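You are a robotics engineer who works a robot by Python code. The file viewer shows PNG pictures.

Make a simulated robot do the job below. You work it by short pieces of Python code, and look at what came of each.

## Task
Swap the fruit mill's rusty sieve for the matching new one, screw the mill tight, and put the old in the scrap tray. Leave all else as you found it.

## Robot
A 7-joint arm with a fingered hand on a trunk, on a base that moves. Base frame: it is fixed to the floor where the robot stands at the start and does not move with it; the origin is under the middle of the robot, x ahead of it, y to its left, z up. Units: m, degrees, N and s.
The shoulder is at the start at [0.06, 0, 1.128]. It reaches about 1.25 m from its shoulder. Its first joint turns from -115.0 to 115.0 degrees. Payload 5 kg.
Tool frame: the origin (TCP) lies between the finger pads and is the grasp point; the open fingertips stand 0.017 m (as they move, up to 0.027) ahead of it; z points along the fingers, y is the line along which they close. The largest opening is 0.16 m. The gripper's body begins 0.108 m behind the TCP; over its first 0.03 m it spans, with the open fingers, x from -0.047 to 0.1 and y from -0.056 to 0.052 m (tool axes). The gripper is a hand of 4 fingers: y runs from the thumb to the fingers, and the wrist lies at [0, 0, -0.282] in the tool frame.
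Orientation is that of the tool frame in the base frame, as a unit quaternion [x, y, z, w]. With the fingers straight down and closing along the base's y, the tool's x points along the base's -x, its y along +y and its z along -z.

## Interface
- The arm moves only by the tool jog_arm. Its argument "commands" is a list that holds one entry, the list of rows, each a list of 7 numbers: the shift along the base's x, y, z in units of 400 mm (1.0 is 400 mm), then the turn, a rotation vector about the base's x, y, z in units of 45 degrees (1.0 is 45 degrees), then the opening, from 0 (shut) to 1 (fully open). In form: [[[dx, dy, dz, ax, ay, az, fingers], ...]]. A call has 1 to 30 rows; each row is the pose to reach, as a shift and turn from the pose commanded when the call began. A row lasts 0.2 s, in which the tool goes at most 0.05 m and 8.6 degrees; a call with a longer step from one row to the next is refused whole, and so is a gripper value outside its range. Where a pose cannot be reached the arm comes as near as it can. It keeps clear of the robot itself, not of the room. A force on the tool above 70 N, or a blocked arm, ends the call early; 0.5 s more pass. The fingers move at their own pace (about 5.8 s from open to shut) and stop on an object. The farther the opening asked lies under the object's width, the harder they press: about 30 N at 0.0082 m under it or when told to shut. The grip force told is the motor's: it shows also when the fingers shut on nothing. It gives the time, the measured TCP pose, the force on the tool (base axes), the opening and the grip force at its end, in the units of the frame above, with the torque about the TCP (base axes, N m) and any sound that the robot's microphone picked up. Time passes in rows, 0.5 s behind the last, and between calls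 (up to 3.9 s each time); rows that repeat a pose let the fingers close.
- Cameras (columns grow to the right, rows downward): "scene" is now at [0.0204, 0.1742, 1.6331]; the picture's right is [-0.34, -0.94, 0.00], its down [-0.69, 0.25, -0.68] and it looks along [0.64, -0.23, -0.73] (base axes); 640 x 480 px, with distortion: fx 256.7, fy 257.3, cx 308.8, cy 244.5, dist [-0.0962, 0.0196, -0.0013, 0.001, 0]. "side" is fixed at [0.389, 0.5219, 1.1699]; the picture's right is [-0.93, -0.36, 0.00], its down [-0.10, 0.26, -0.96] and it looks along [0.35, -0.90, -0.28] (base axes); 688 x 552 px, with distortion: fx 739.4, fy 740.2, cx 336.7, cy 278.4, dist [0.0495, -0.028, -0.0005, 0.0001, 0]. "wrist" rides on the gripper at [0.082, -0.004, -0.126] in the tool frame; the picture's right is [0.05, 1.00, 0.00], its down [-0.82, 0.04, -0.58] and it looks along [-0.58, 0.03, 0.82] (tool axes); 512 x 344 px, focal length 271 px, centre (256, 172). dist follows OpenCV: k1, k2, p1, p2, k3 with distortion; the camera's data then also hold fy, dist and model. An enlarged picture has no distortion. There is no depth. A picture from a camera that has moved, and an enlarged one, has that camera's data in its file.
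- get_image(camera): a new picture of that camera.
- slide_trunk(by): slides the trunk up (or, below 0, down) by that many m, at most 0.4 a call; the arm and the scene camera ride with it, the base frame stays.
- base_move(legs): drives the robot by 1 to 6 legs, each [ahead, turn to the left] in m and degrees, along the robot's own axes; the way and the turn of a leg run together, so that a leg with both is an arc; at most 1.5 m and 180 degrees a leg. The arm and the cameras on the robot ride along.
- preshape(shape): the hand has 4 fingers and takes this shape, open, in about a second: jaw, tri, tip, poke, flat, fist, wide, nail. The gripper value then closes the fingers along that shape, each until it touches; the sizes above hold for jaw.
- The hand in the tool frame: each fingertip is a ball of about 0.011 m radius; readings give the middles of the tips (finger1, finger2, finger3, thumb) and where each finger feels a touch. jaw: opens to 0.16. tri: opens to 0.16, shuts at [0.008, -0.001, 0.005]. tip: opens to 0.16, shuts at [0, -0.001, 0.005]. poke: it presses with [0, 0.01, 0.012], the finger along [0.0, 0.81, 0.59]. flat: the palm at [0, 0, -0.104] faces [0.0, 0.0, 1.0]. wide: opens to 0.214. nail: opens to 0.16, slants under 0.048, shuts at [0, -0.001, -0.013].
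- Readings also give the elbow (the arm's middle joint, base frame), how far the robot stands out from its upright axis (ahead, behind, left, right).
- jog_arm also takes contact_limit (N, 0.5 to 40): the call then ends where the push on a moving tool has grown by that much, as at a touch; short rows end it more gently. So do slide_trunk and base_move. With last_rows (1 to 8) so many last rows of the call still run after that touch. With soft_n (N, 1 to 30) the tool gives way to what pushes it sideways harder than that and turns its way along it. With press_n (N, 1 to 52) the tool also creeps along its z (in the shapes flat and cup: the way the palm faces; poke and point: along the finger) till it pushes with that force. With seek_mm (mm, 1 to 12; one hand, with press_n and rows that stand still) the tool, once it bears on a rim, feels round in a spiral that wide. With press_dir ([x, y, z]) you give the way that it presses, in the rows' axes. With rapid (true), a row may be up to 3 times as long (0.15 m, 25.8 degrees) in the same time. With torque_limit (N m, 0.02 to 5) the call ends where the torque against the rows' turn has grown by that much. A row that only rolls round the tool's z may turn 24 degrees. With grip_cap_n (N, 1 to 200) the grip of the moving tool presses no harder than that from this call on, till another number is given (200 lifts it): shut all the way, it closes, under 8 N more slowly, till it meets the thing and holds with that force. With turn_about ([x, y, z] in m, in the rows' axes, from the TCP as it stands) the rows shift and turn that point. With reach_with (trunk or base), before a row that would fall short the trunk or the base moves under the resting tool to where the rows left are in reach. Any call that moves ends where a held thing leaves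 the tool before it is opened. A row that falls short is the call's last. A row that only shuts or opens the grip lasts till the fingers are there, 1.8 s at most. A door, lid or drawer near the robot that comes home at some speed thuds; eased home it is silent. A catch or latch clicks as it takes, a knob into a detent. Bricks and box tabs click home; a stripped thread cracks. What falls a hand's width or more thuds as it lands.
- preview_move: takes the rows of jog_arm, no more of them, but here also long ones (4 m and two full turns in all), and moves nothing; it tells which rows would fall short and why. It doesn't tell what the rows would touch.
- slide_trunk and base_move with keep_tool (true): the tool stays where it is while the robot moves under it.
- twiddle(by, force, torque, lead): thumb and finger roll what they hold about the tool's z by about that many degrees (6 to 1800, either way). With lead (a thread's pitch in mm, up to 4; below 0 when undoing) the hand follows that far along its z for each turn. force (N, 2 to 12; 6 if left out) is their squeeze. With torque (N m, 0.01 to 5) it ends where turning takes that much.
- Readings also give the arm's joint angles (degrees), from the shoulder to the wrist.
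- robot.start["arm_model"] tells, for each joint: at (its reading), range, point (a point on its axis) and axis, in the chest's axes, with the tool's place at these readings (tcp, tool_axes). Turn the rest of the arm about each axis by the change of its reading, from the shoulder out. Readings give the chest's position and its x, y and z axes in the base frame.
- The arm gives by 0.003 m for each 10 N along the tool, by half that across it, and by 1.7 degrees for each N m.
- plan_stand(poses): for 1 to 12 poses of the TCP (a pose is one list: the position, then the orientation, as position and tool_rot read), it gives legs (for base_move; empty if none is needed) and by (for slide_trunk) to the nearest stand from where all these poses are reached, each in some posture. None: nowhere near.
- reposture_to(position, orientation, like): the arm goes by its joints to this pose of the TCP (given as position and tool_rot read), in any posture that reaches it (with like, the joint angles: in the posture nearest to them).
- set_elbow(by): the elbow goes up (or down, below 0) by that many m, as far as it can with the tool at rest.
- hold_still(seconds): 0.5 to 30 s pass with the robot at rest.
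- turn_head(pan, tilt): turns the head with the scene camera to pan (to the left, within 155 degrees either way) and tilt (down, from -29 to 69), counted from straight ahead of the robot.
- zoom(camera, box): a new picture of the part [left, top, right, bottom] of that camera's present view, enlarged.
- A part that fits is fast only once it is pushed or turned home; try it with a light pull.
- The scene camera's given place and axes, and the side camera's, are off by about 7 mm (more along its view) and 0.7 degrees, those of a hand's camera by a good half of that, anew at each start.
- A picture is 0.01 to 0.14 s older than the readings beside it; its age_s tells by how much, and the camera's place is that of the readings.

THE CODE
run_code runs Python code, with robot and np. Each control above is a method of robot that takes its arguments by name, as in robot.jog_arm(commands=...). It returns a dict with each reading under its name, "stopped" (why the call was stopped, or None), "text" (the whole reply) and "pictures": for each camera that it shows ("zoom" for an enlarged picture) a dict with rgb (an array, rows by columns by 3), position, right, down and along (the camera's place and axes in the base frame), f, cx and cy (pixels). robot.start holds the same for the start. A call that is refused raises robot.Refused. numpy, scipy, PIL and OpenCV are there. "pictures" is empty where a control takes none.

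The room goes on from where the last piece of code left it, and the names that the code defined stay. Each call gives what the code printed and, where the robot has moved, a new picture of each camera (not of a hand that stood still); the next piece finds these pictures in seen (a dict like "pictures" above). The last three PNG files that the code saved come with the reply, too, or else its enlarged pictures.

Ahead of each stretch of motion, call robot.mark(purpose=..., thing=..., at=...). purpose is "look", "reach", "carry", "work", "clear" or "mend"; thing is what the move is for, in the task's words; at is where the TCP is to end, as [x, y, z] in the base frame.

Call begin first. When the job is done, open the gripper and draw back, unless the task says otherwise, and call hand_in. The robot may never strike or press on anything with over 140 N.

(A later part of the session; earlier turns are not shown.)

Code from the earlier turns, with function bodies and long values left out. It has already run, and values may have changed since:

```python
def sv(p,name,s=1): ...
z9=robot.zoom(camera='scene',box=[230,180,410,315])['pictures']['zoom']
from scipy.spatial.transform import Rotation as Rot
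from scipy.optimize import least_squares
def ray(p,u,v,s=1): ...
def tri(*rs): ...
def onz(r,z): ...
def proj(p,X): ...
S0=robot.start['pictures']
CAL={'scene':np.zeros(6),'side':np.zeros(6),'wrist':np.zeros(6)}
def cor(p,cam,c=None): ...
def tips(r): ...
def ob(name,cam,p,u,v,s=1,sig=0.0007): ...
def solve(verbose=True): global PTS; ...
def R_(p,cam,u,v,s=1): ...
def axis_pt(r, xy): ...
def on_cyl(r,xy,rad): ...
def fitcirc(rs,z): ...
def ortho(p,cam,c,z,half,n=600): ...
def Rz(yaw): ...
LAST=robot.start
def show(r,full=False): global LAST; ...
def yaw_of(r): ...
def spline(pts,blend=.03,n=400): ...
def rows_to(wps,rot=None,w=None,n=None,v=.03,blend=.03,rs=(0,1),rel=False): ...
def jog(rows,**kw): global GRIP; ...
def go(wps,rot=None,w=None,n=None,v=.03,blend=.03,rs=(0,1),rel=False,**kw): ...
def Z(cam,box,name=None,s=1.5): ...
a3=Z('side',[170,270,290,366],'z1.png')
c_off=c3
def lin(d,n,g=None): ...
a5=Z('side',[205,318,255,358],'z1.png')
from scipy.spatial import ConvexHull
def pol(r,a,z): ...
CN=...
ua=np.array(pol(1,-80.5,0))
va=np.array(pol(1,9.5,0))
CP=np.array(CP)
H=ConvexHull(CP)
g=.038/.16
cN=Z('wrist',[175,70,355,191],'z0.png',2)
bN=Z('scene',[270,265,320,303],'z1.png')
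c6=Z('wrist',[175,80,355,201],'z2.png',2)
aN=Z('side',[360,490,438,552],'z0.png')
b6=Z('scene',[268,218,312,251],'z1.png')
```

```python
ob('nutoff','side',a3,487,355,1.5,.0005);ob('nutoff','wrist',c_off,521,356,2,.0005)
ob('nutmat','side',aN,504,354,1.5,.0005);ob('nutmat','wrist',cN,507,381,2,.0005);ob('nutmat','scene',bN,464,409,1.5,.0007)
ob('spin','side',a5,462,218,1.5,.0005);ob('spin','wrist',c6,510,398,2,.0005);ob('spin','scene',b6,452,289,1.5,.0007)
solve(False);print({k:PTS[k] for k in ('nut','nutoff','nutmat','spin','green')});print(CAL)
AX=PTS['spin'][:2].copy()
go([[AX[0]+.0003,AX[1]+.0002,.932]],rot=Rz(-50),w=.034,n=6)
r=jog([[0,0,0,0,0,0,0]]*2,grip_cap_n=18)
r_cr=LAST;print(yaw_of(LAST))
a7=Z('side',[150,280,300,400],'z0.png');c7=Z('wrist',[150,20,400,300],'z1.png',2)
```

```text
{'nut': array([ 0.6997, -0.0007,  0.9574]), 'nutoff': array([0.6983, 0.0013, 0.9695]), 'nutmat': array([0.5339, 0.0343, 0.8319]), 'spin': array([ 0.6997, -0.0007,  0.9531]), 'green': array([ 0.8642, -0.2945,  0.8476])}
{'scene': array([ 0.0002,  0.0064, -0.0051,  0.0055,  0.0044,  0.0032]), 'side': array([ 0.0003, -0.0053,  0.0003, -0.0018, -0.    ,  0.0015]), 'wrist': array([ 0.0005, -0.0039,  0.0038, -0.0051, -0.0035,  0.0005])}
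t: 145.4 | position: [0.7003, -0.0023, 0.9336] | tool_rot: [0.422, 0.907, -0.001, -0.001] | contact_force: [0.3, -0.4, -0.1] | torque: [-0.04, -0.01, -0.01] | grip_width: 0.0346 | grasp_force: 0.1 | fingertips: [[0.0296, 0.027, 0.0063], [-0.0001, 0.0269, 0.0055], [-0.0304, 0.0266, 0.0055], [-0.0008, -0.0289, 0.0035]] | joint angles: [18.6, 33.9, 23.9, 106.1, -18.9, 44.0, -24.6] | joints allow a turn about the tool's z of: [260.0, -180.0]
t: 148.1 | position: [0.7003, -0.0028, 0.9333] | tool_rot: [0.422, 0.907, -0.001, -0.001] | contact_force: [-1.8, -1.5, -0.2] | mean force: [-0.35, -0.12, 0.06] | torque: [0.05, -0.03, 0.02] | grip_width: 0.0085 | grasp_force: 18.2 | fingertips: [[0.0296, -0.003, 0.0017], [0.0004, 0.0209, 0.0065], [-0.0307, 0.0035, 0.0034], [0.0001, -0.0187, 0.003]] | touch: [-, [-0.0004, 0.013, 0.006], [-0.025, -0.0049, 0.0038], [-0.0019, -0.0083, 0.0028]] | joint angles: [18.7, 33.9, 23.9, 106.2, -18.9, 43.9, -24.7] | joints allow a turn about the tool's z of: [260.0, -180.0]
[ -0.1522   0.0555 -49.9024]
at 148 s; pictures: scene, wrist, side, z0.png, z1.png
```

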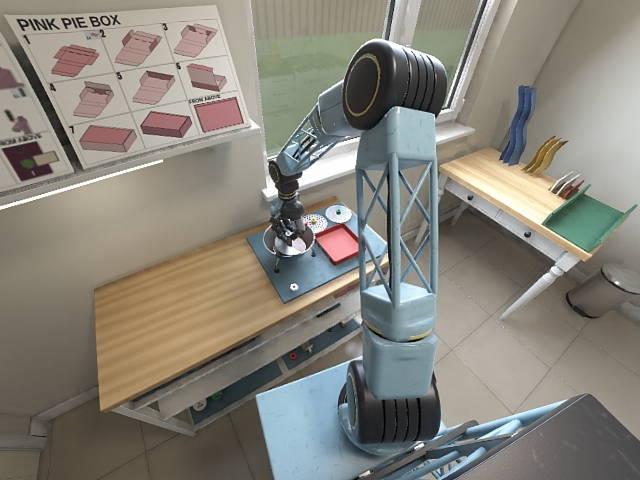

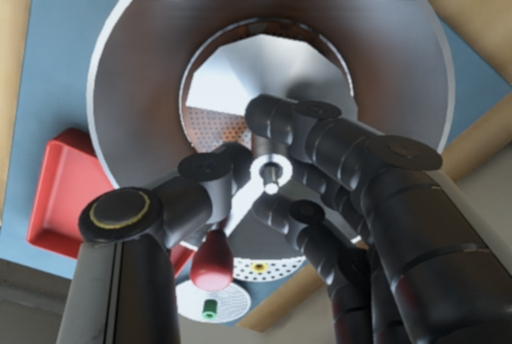

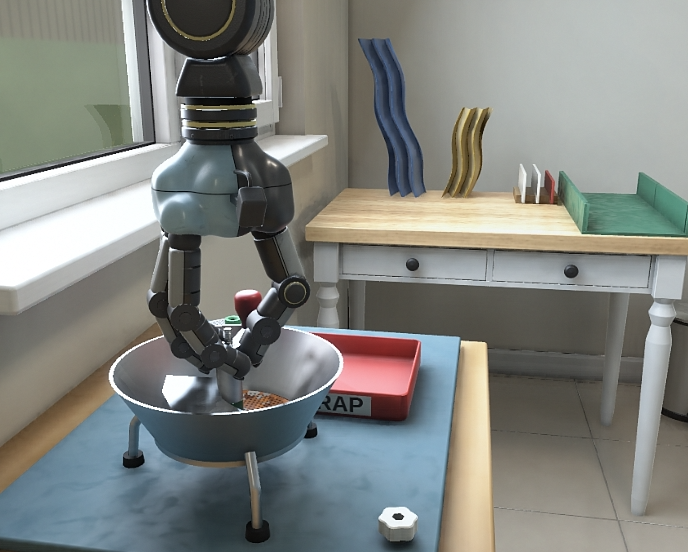

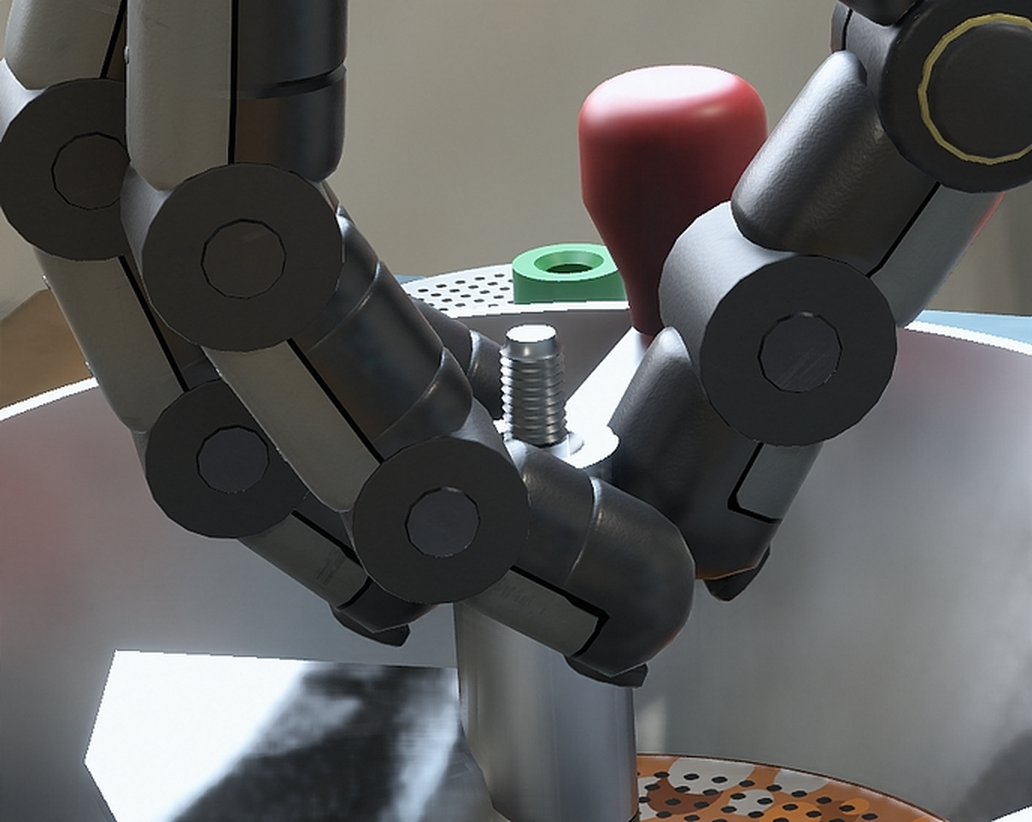

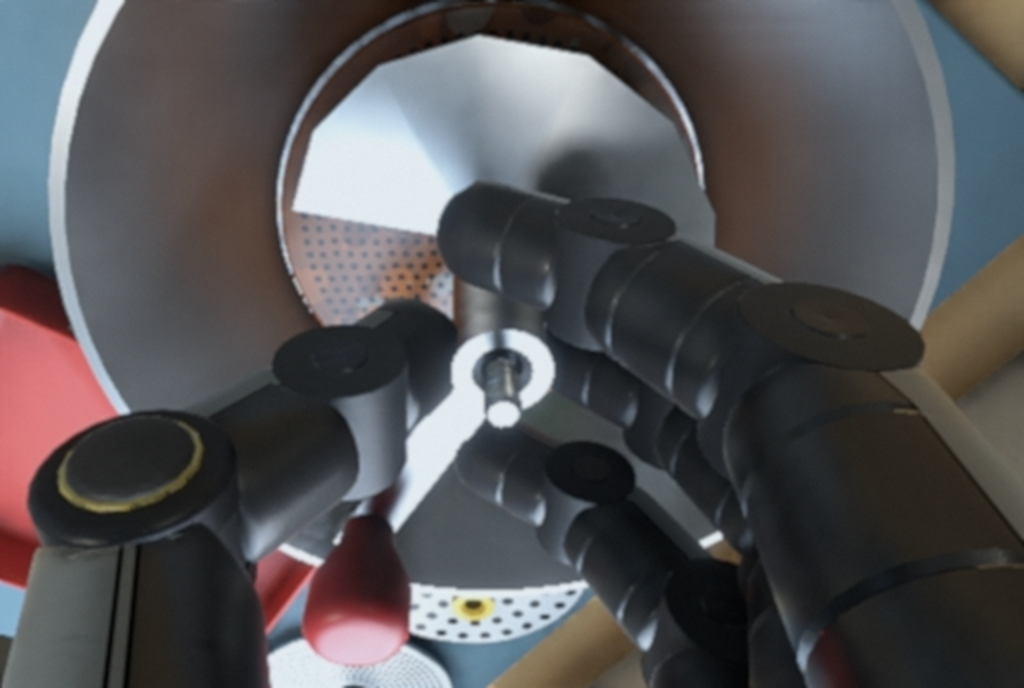

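```python
c7z=Z('wrist',[175,110,355,231])
robot.mark(purpose='carry',thing="fruit mill's crank",at=[.7003,-.0025,1.035])
jog(lin([0,0,.1],20),contact_limit=8)
r_crup=LAST
a8=Z('side',[120,170,370,370],'z0.png');c8=Z('wrist',[150,20,400,300],'z1.png',2)
```

```text
t: 152.6 | position: [0.7005, -0.0024, 1.0326] | tool_rot: [0.422, 0.907, 0.0, 0.0] | contact_force: [-0.2, 0.8, -1.1] | torque: [0.04, -0.02, 0.01] | grip_width: 0.006 | grasp_force: 18.4 | fingertips: [[0.0303, -0.0045, 0.0025], [-0.0002, 0.0224, 0.007], [-0.0299, 0.0033, 0.0049], [-0.0006, -0.0179, 0.003]] | touch: [-, [-0.0001, 0.0135, 0.0056], [-0.0254, -0.0048, 0.0047], [-0.0031, -0.0074, 0.005]] | joint angles: [20.7, 26.9, 26.5, 102.7, -14.4, 53.7, -28.2] | joints allow a turn about the tool's z of: [260.0, -180.0]
at 153 s; pictures: scene, wrist, side, z0.png, z1.png
```

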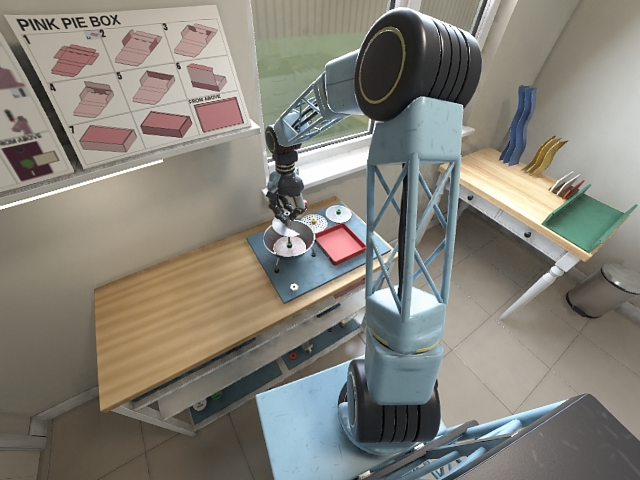

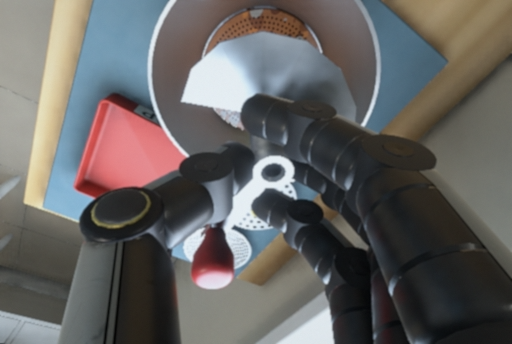

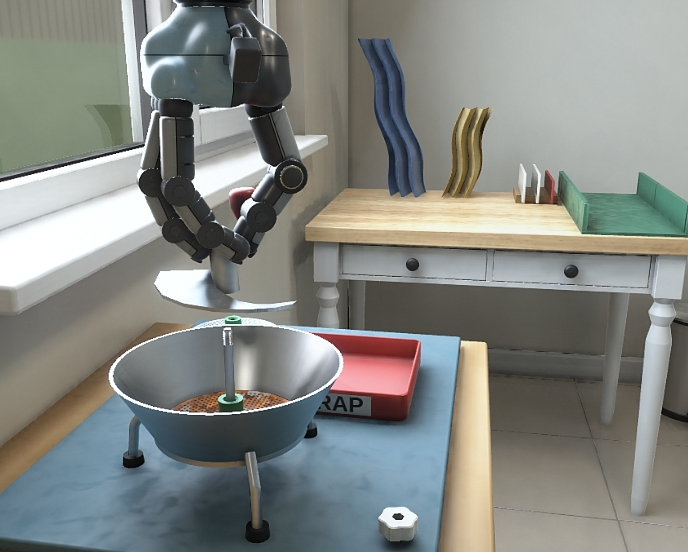

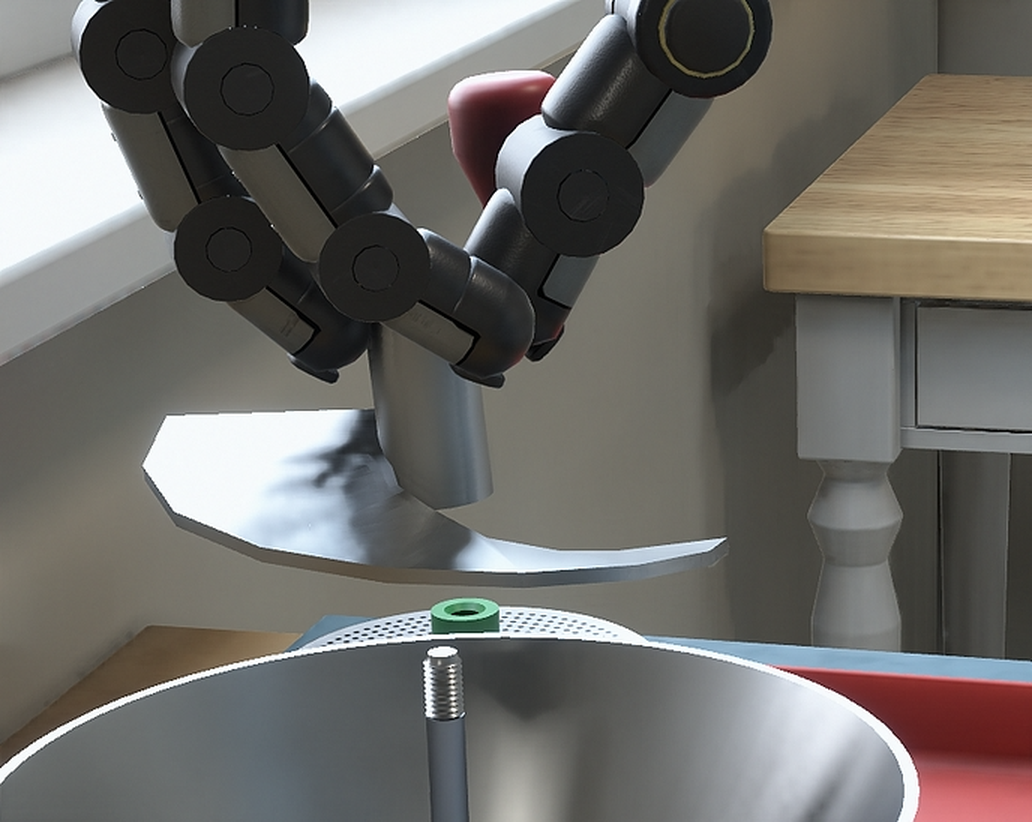

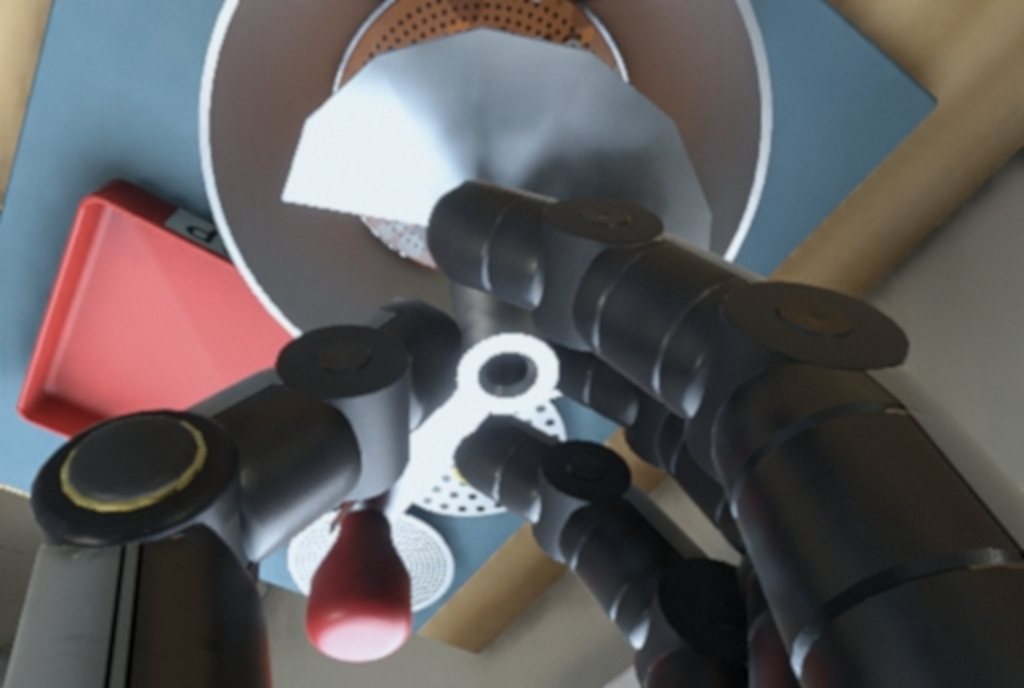

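```python
MOD={f'P{k}':np.array(pol(.058,9.5+25*k,.9055-.00425*k-.887)) for k in range(9)}
MOD['top']=np.array([0,0,.0508]);MOD['knob']=np.array(pol(.07,-80.5,.0778));MOD['bot']=np.zeros(3);MOD['Q8']=np.array(pol(.012,209.5,-.0155))
def fitpose(obs,R0,t0,MOD=MOD):
    def f(x):
        R=Rot.from_rotvec(x[:3])*R0
        return np.concatenate([np.cross(R.apply(MOD[n])+x[3:]-o,d) for n,(o,d) in obs])
    s=least_squares(f,np.r_[0,0,0,t0],loss='soft_l1',f_scale=.001)
    print('res mm',[(n,round(float(np.linalg.norm(s.fun[3*i:3*i+3]))*1000,1)) for i,(n,_) in enumerate(obs)])
    return Rot.from_rotvec(s.x[:3])*R0,s.x[3:]
def O(p,cam,s,**k): return [(n,R_(p,cam,*uv,s)) for n,uv in k.items()]
def inhand(Rc,tc,r):
    Rt=Rot.from_quat(r['tool_rot']);return Rt.inv()*Rc,Rt.inv().apply(tc-np.array(r['position']))
oa=O(a8,'side',1.5,P0=(167,416),P1=(142,464),P2=(175,514),P3=(263,548),P4=(384,569),P7=(711,552),P8=(727,538))
ow=O(c8,'wrist',2,P8=(281,201),P7=(305,121),P6=(374,56),P5=(481,28),P4=(591,52),P3=(677,122),P2=(712,219),top=(508,373),knob=(360,636))
for o in (ow,oa+ow):
    Rc,tc=fitpose(o,Rot.identity(),[.7,0,.987]);print(Rc.as_rotvec(degrees=True),tc)
Rh,th=inhand(Rc,tc,LAST);print(th)
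for i,n in enumerate(CN):
    if n[0] in 'PQ': CP[i][2]=.9055-.00425*int(n[1])-.002-.887
print('table z',tri(R_(z9,'scene',557,90,1.5),R_(a8,'side',147,626,1.5),R_(S0['wrist'],'wrist',446,531,2)))
for yaw in (-50,-100,-140):
    print(yaw,robot.preview_move(commands=[[[(.64-.7)/.4,.26/.4,-.15/.4,0,0,(yaw+50)/45,0]]])['text'])
```

```text
res mm [('P8', 0.9), ('P7', 0.3), ('P6', 0.5), ('P5', 0.2), ('P4', 0.2), ('P3', 0.9), ('P2', 1.8), ('top', 1.1), ('knob', 0.7)]
[1.477  6.3378 0.8893] [0.6974 0.0011 0.9857]
res mm [('P0', 0.4), ('P1', 0.5), ('P2', 0.4), ('P3', 0.4), ('P4', 0.6), ('P7', 0.1), ('P8', 0.3), ('P8', 0.5), ('P7', 0.4), ('P6', 0.6), ('P5', 0.1), ('P4', 0.2), ('P3', 0.6), ('P2', 1.3), ('top', 1.0), ('knob', 2.7)]
[0.6041 4.8022 0.8343] [0.6974 0.0012 0.9876]
[ 0.0047 -0.0001  0.045 ]
table z (array([ 1.0323, -0.3546,  0.8   ]), [0.0008, 0.0002, 0.0008])
-50 every row is in reach
fingertips at the last pose, as now bent (base frame): [[0.617, 0.277, 0.881], [0.657, 0.271, 0.877], [0.662, 0.236, 0.879], [0.627, 0.246, 0.881]]
-100 every row is in reach
fingertips at the last pose, as now bent (base frame): [[0.641, 0.288, 0.881], [0.662, 0.254, 0.877], [0.638, 0.227, 0.879], [0.624, 0.26, 0.881]]
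-140 every row is in reach
fingertips at the last pose, as now bent (base frame): [[0.66, 0.28, 0.881], [0.655, 0.24, 0.877], [0.619, 0.236, 0.879], [0.63, 0.27, 0.881]]
at 153 s; pictures: scene, wrist, side
```

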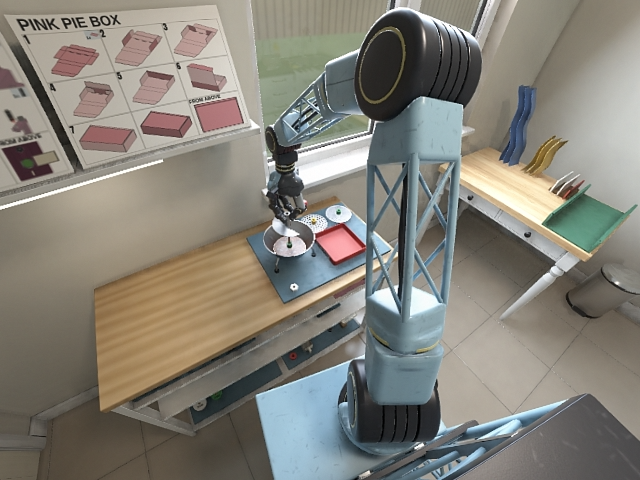

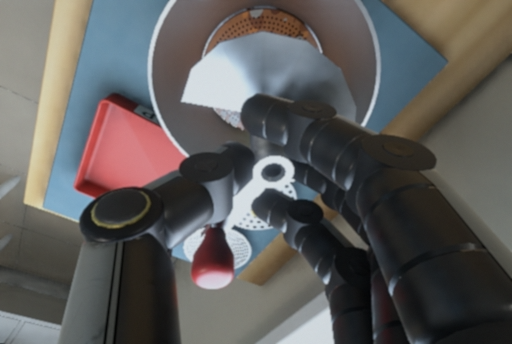

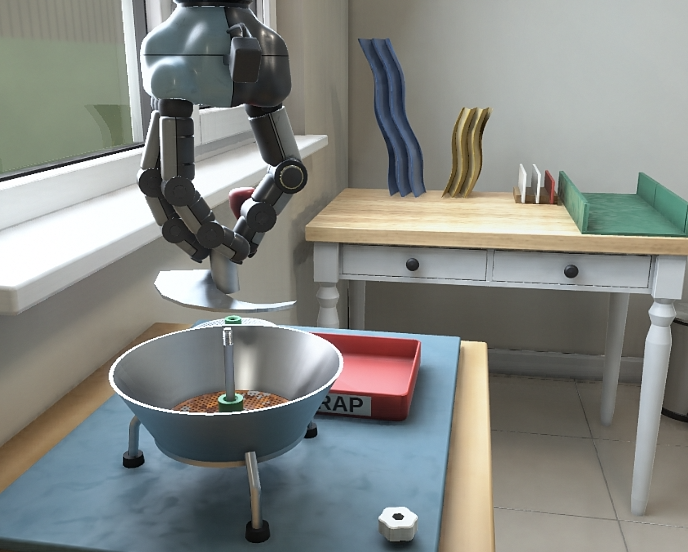

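```python
TABLE=.8004
ix=[CN.index(n) for n in ('Q8','arm1','P0')]
nrm=np.cross(CP[ix[1]]-CP[ix[0]],CP[ix[2]]-CP[ix[0]]);nrm/=np.linalg.norm(nrm)
if nrm[2]>0:nrm=-nrm
tilt=np.degrees(np.arccos(-nrm[2]));az=np.degrees(np.arctan2(nrm[1],nrm[0]));print(tilt,az)
def crank_rot(t,toward): return Rot.from_euler('z',toward-az,degrees=True)*Rot.from_rotvec(np.array(pol(t,az+90,0)),degrees=True)
Rc_t=crank_rot(tilt-4,-100);Rt_t=Rc_t*Rh.inv()
W=Rt_t.apply(Rh.apply(CP)+th);o=np.argsort(W[:,2])[:6];print([(CN[i],W[i]) for i in o])
zc_=TABLE-W[:,2].min();print('TCP z at touch',zc_,'tool axes',Rt_t.as_matrix().T)
print('tips z',Rt_t.apply(np.array(LAST['fingertips']))[:,2]+zc_)
rows=rows_to([[.65,.27,1.04],[.65,.27,zc_+.015]],rot=Rt_t,n=26,blend=.1,rs=(.1,.9))
print(robot.preview_move(commands=[rows])['text'])
# clearance of the crank from the mill along the way
R0=Rot.from_quat(LAST['tool_rot']);m=[]
for q in rows:
    Wq=(Rot.from_rotvec(np.array(q[3:6])*45,degrees=True)*R0).apply(Rh.apply(CP)+th)+np.array(LAST['position'])+np.array(q[:3])*.4
    rr=np.linalg.norm(Wq[:,:2]-AX,axis=1);m.append(min(np.hypot(rr-.1,Wq[:,2]-.922).min(),np.hypot(rr,Wq[:,2]-.953).min()))
print(np.array(m))
```

```text
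39.16330597091613 -40.132196489856604
[('Q8', array([-0.0012,  0.0415, -0.048 ])), ('P0', array([ 0.0441, -0.021 , -0.0442])), ('tb330', array([ 0.0079,  0.0172, -0.0423])), ('tb300', array([ 0.0024,  0.0186, -0.042 ])), ('Q7', array([ 0.0018,  0.0421, -0.042 ])), ('arm1', array([-0.0498, -0.0389, -0.0418]))]
TCP z at touch 0.8483628764488416 tool axes [[ 0.328   0.7923  0.5145]
 [ 0.9351 -0.3497 -0.0576]
 [ 0.1343  0.5    -0.8556]]
tips z [0.8621 0.841  0.8286 0.8465]
every row is in reach
fingertips at the last pose, as now bent (base frame): [[0.656, 0.297, 0.878], [0.672, 0.266, 0.857], [0.644, 0.247, 0.845], [0.635, 0.277, 0.863]]
[0.0232 0.024  0.0273 0.0346 0.0458 0.0598 0.0548 0.052  0.059  0.0746 0.0909 0.0904 0.0962 0.1058 0.1163 0.1231 0.1241 0.1227 0.1236 0.1278 0.1338
 0.1374 0.1414 0.1448 0.1471 0.148 ]
at 153 s; pictures: scene, wrist, side
```

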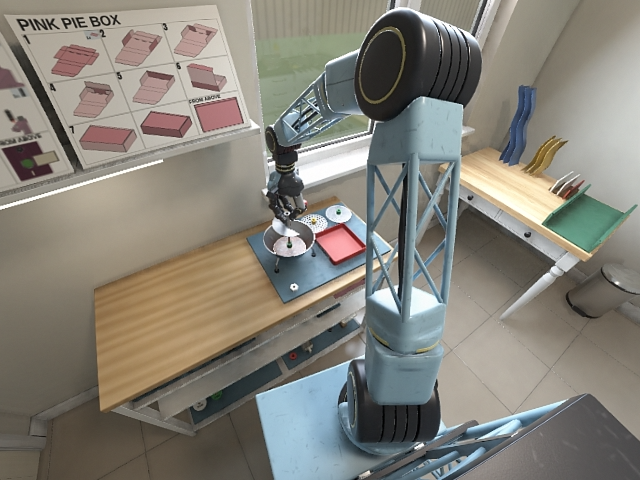

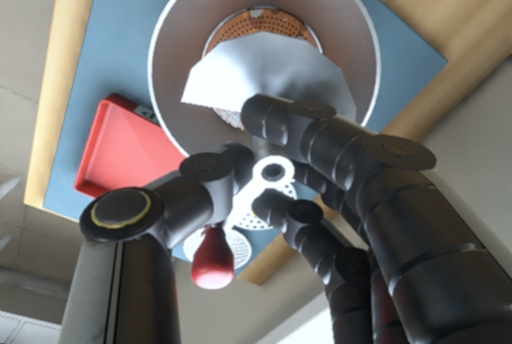

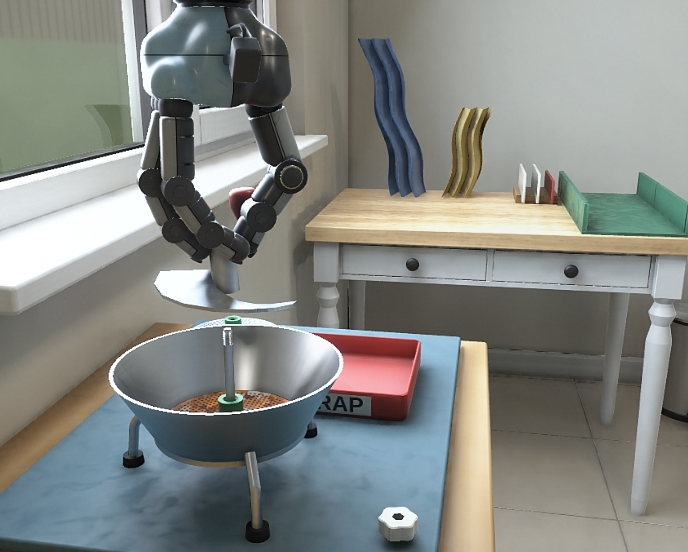

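```python
robot.mark(purpose='carry',thing="fruit mill's crank",at=[.65,.27,float(zc_)])
jog(rows)
c9=Z('wrist',[150,20,400,300],'z0.png',2)
jog(lin([0,0,-.024],14),contact_limit=2.5)
b9=Z('scene',[180,250,270,318],'z1.png');c10=Z('wrist',[150,20,400,300],'z2.png',2)
```

```text
t: 158.1 | position: [0.6511, 0.2709, 0.8658] | tool_rot: [0.795, 0.543, 0.205, -0.177] | contact_force: [-0.7, 0.0, -1.8] | torque: [0.0, -0.03, -0.01] | grip_width: 0.0047 | grasp_force: 18.0 | fingertips: [[0.0303, -0.0045, 0.0025], [-0.0004, 0.0221, 0.007], [-0.0299, 0.0018, 0.0052], [-0.0001, -0.0182, 0.0038]] | touch: [-, [-0.0015, 0.0141, 0.0063], [-0.0259, -0.0053, 0.0043], [-0.0032, -0.0076, 0.0049]] | joint angles: [16.1, 42.4, 36.1, 118.2, 23.4, 12.6, 8.3] | joints allow a turn about the tool's z of: [200.0, -270.0]
t: 161.2 | position: [0.6506, 0.2701, 0.8463] | tool_rot: [0.794, 0.544, 0.205, -0.177] | contact_force: [-0.8, -0.4, -0.7] | torque: [0.03, -0.05, 0.01] | grip_width: 0.0048 | grasp_force: 18.2 | fingertips: [[0.0303, -0.0045, 0.0025], [-0.0003, 0.0209, 0.0062], [-0.0294, 0.0029, 0.0051], [-0.0001, -0.0182, 0.0038]] | touch: [-, [-0.0017, 0.0145, 0.006], [-0.0258, -0.0052, 0.0047], [-0.0025, -0.0088, 0.004]] | joint angles: [16.3, 44.6, 36.1, 118.1, 23.0, 10.9, 7.5] | joints allow a turn about the tool's z of: [210.0, -270.0] | stopped in row 13: the force on the tool changed by as much as was asked; the commanded pose now lies on the row's line, as far along as the tool got
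at 161 s; pictures: scene, wrist, side, z0.png, z1.png, z2.png
```

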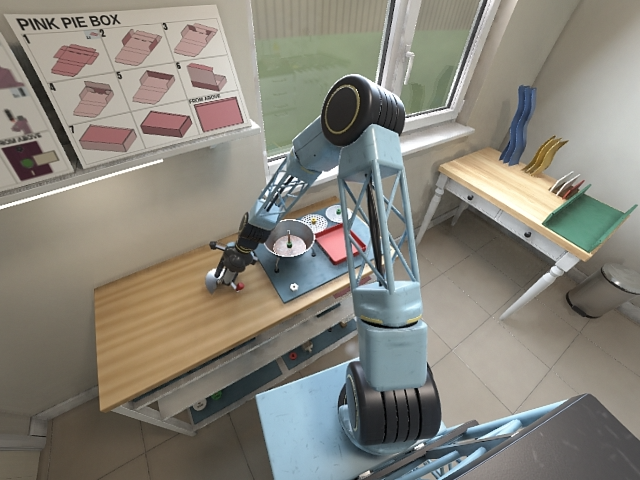

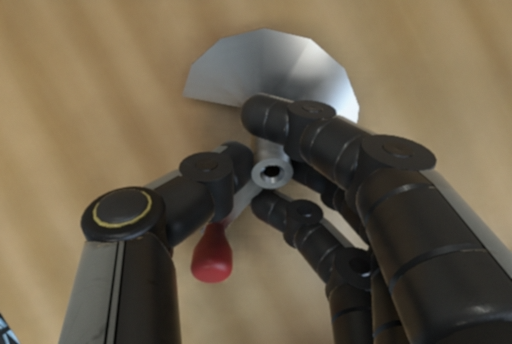

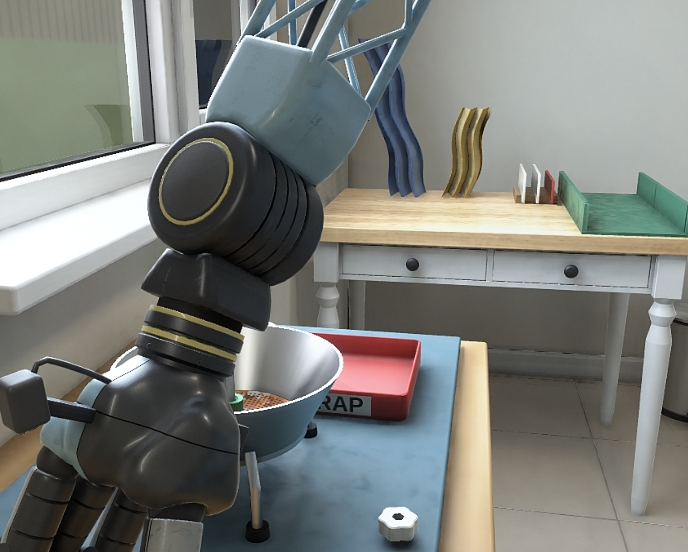

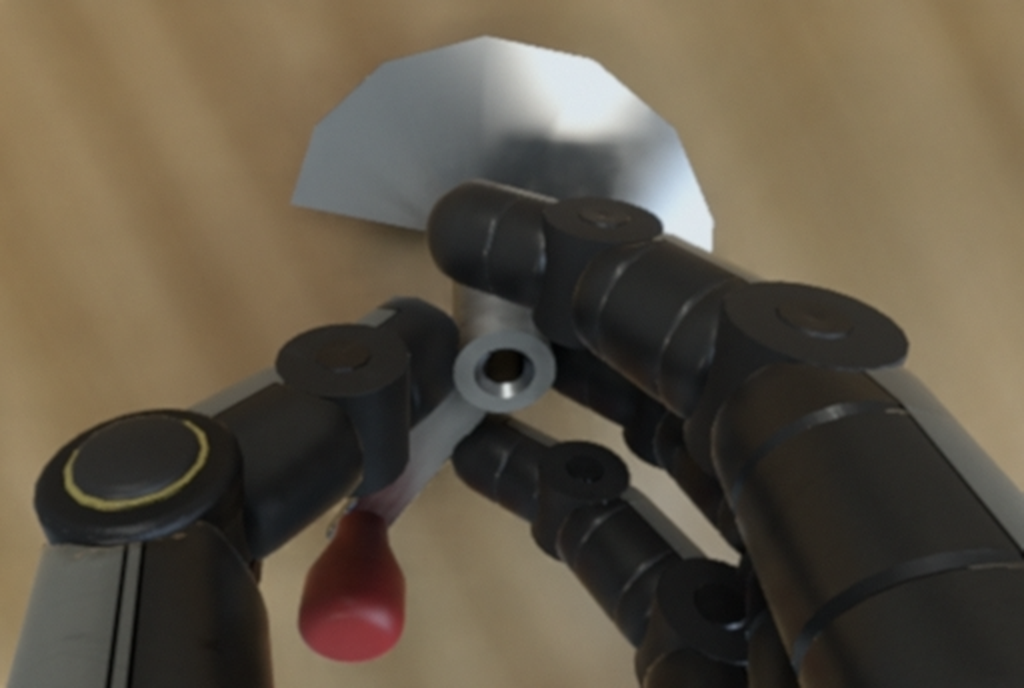

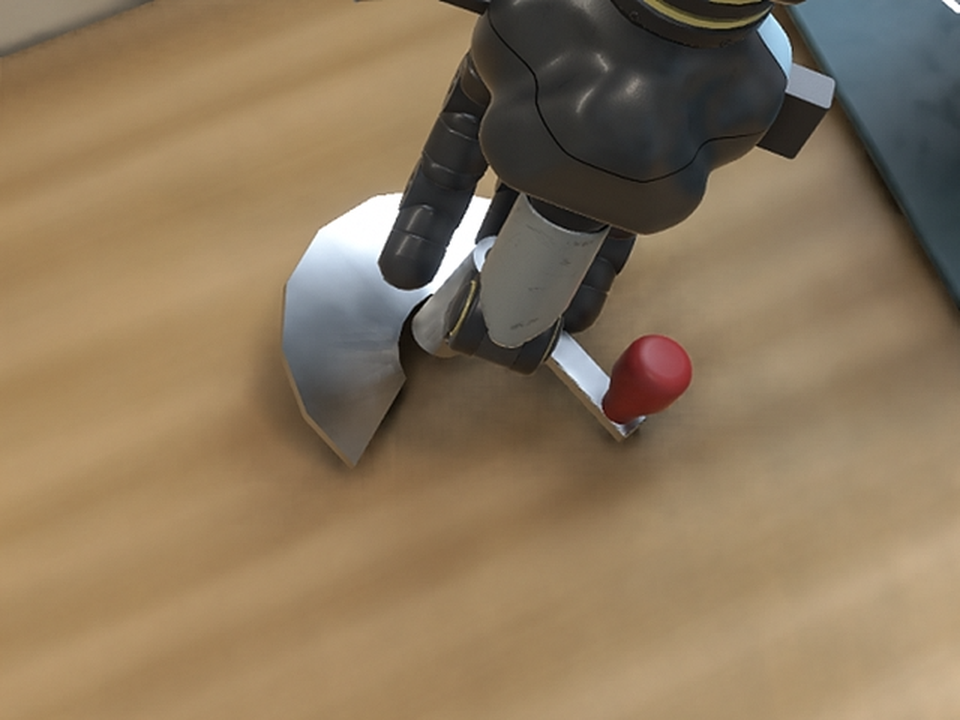

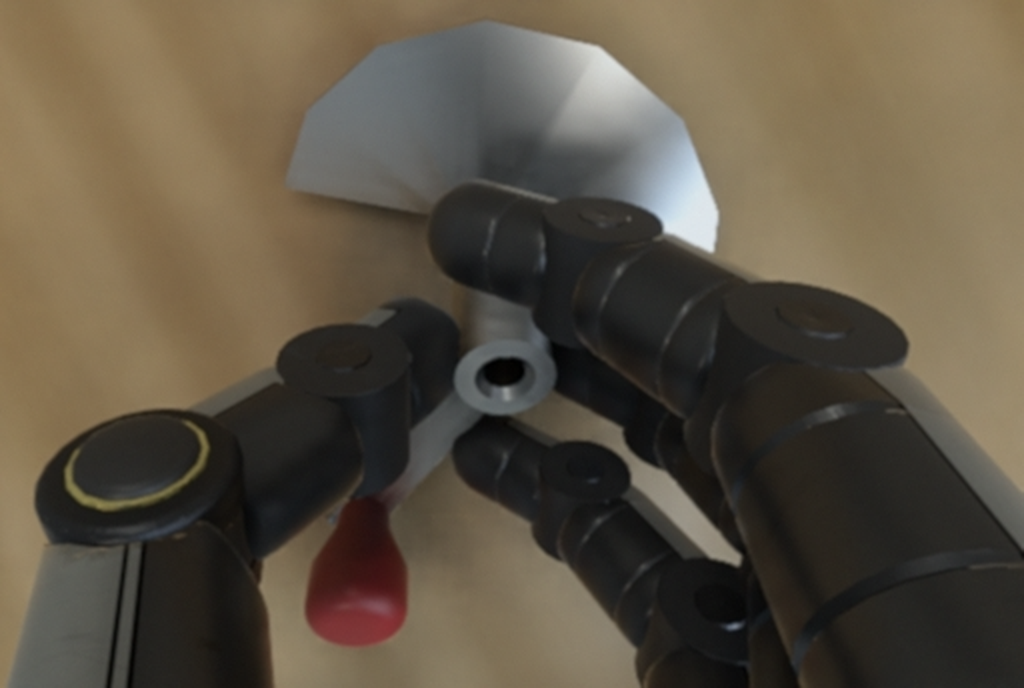

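```python
r_crdown=LAST
ow=O(c10,'wrist',2,P8=(286,187),P7=(306,113),P6=(378,47),P5=(486,20),P4=(598,46),P3=(682,117),P2=(718,213),top=(505,377))
os_=O(b9,'scene',1.5,P8=(355,463),P7=(309,417),P6=(286,355),P5=(287,286),P4=(319,231),P3=(368,199),Q8=(406,376),knob=(663,357))
Rc,tc=fitpose(ow+os_,Rc_t,[.65,.29,.81]);print(tc,np.degrees(np.arccos(Rc.apply([0,0,1])[2])),Rc.apply([0,0,1]))
W=Rc.apply(CP)+tc;o=np.argsort(W[:,2])[:7];print([(CN[i],W[i]) for i in o])
b10=Z('scene',[258,212,322,260],'z1.png');b11=Z('scene',[305,210,385,270],'z2.png')
```

```text
res mm [('P8', 2.0), ('P7', 0.2), ('P6', 0.1), ('P5', 0.3), ('P4', 0.8), ('P3', 1.2), ('P2', 1.5), ('top', 1.5), ('P8', 2.0), ('P7', 1.3), ('P6', 2.6), ('P5', 1.8), ('P4', 1.8), ('P3', 0.3), ('Q8', 1.0), ('knob', 0.7)]
[0.6586 0.2952 0.8133] 36.61879157256811 [-0.1251 -0.5832  0.8026]
[('Q8', array([0.6503, 0.3107, 0.8015])), ('arm1', array([0.6008, 0.2306, 0.8048])), ('P0', array([0.6949, 0.2477, 0.8051])), ('tb330', array([0.659 , 0.2862, 0.8069])), ('tb300', array([0.6535, 0.2877, 0.8071])), ('Q7', array([0.6531, 0.3112, 0.8076])), ('tb0', array([0.6644, 0.2872, 0.8085]))]
at 161 s; pictures: z1.png, z2.png
```

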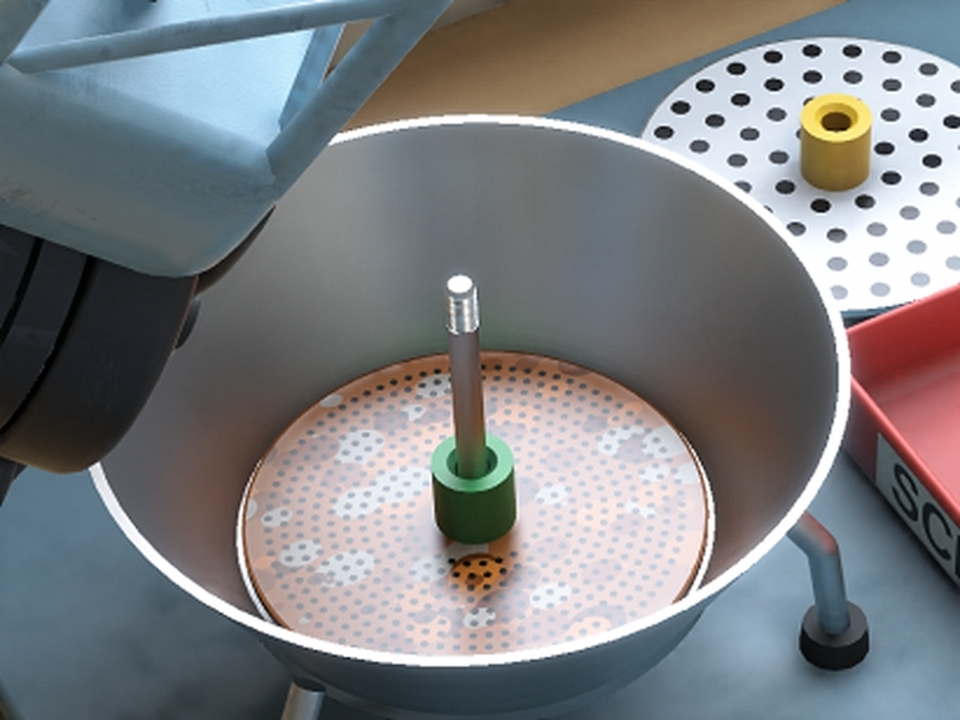

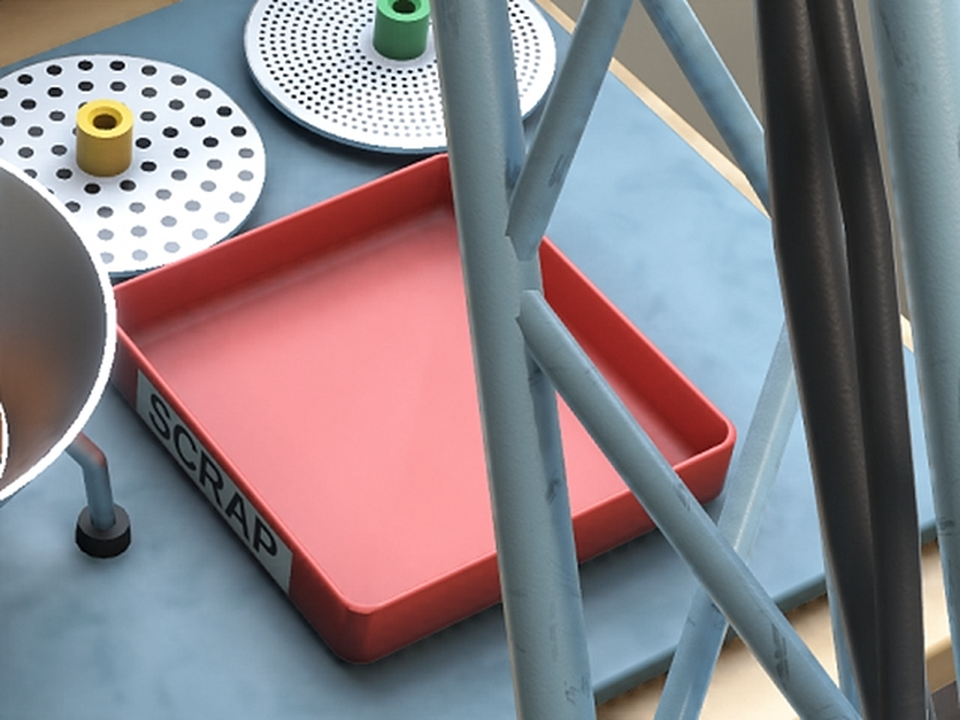

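```python
print('old hub top',axis_pt(R_(b10,'scene',473,462,1.5),AX),'hub base',on_cyl(R_(b10,'scene',476,542,1.5),AX,.011))
zt=Rot.from_quat(LAST['tool_rot']).apply([0,0,1])
robot.mark(purpose='clear',thing="fruit mill's crank",at=[float(x) for x in np.array(LAST['position'])-.045*zt])
g=.036/.16
jog([[0,0,0,0,0,0,g]]+[[*[float(x) for x in -zt*d/.4],0,0,0,g] for d in (.003,.011,.023,.036,.045)])
b12=Z('scene',[190,255,262,309],'z1.png');c12=Z('wrist',[140,0,400,260],'z2.png',2)
```

```text
old hub top (np.float64(0.8879), -0.0005) hub base [0.689  0.002  0.8685]
t: 163.8 | position: [0.6437, 0.2476, 0.8858] | tool_rot: [0.795, 0.543, 0.205, -0.177] | contact_force: [0.4, 0.3, -0.5] | torque: [0.0, -0.03, 0.0] | grip_width: 0.0356 | grasp_force: 0.0 | fingertips: [[0.03, 0.0279, 0.0064], [-0.0003, 0.0283, 0.0077], [-0.0297, 0.0286, 0.0072], [0.0004, -0.031, 0.004]] | joint angles: [19.5, 39.8, 37.5, 119.9, 23.3, 14.5, 7.6] | joints allow a turn about the tool's z of: [200.0, -260.0]
at 164 s; pictures: scene, wrist, side, z1.png, z2.png
```

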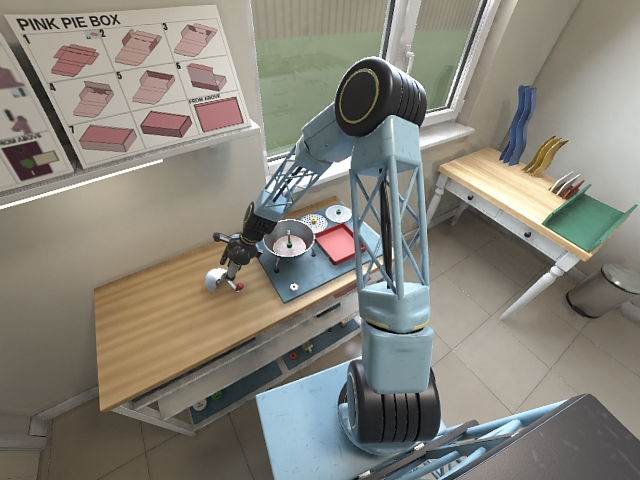

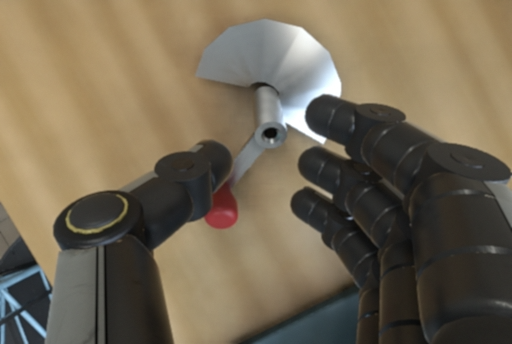

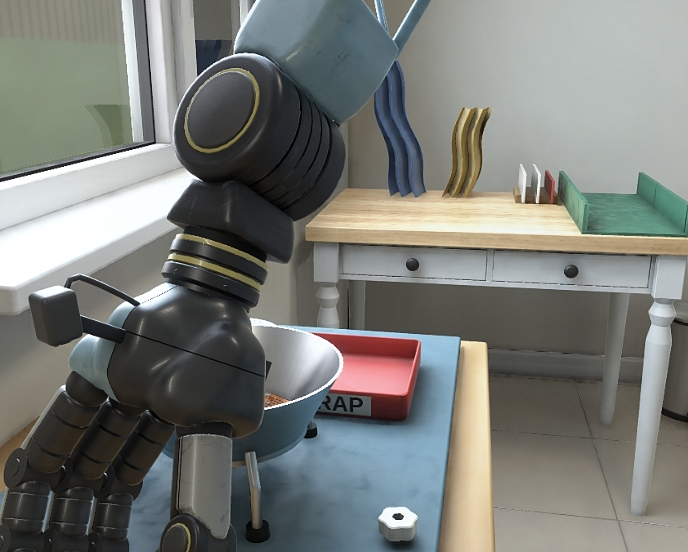

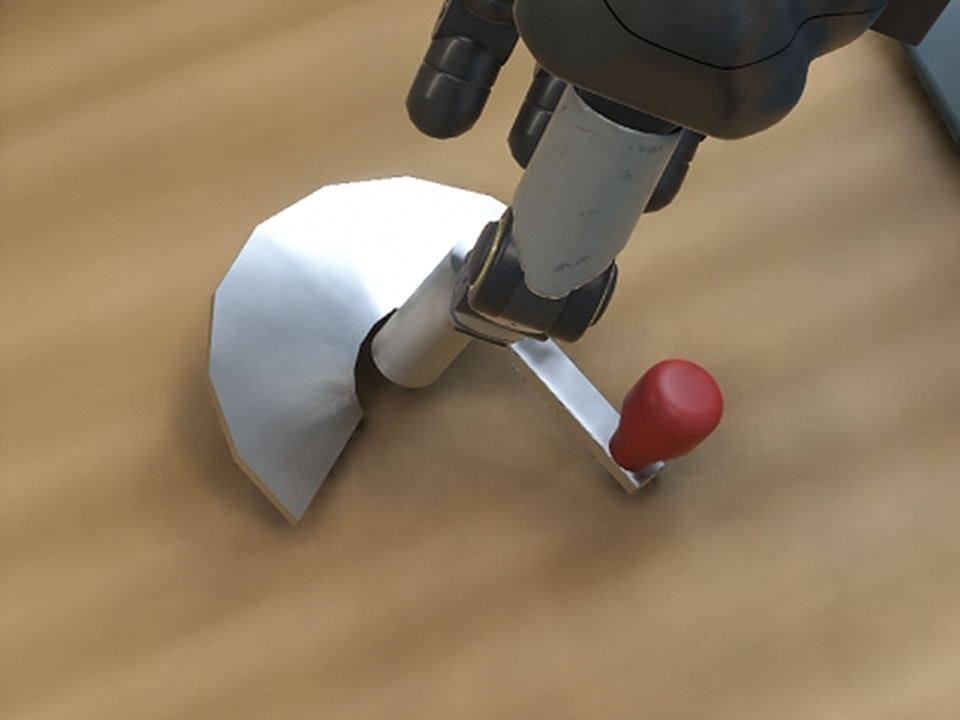

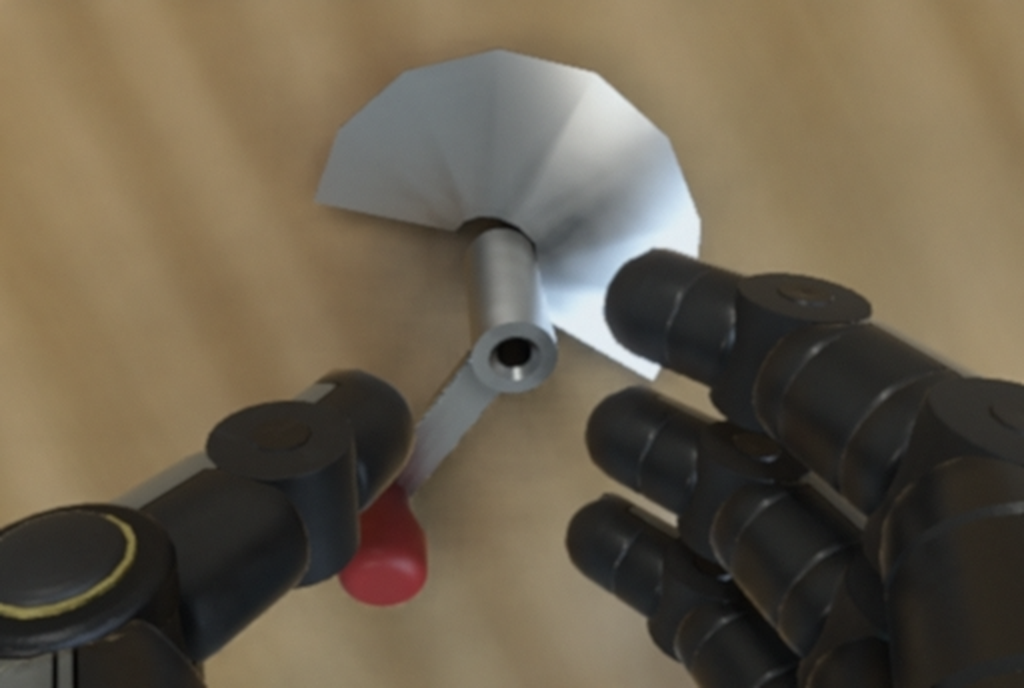

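```python
r_crback=LAST
robot.mark(purpose='reach',thing="rusty sieve",at=[.7,-.0005,.887])
go([[.645,.225,1.03],[.7,-.0005,1.03],[.7,-.0005,.902]],rot=Rz(-50),n=24,blend=[.08,.045],rs=(.05,.7))
a13=Z('side',[140,300,320,444],'z0.png');b13=Z('scene',[262,218,318,260],'z1.png');c13=Z('wrist',[175,90,355,211],'z2.png',2)
```

```text
t: 169.0 | position: [0.6993, -0.0024, 0.9004] | tool_rot: [0.423, 0.906, 0.002, 0.003] | contact_force: [-0.1, 0.5, -0.4] | torque: [0.01, 0.03, 0.03] | grip_width: 0.0356 | grasp_force: 0.0 | fingertips: [[0.0305, 0.0288, 0.0054], [-0.0003, 0.0283, 0.0077], [-0.0297, 0.0286, 0.0072], [0.0004, -0.031, 0.004]] | joint angles: [18.1, 36.4, 23.4, 107.0, -21.3, 40.6, -22.3] | joints allow a turn about the tool's z of: [260.0, -180.0]
at 169 s; pictures: scene, wrist, side, z0.png, z1.png, z2.png
```

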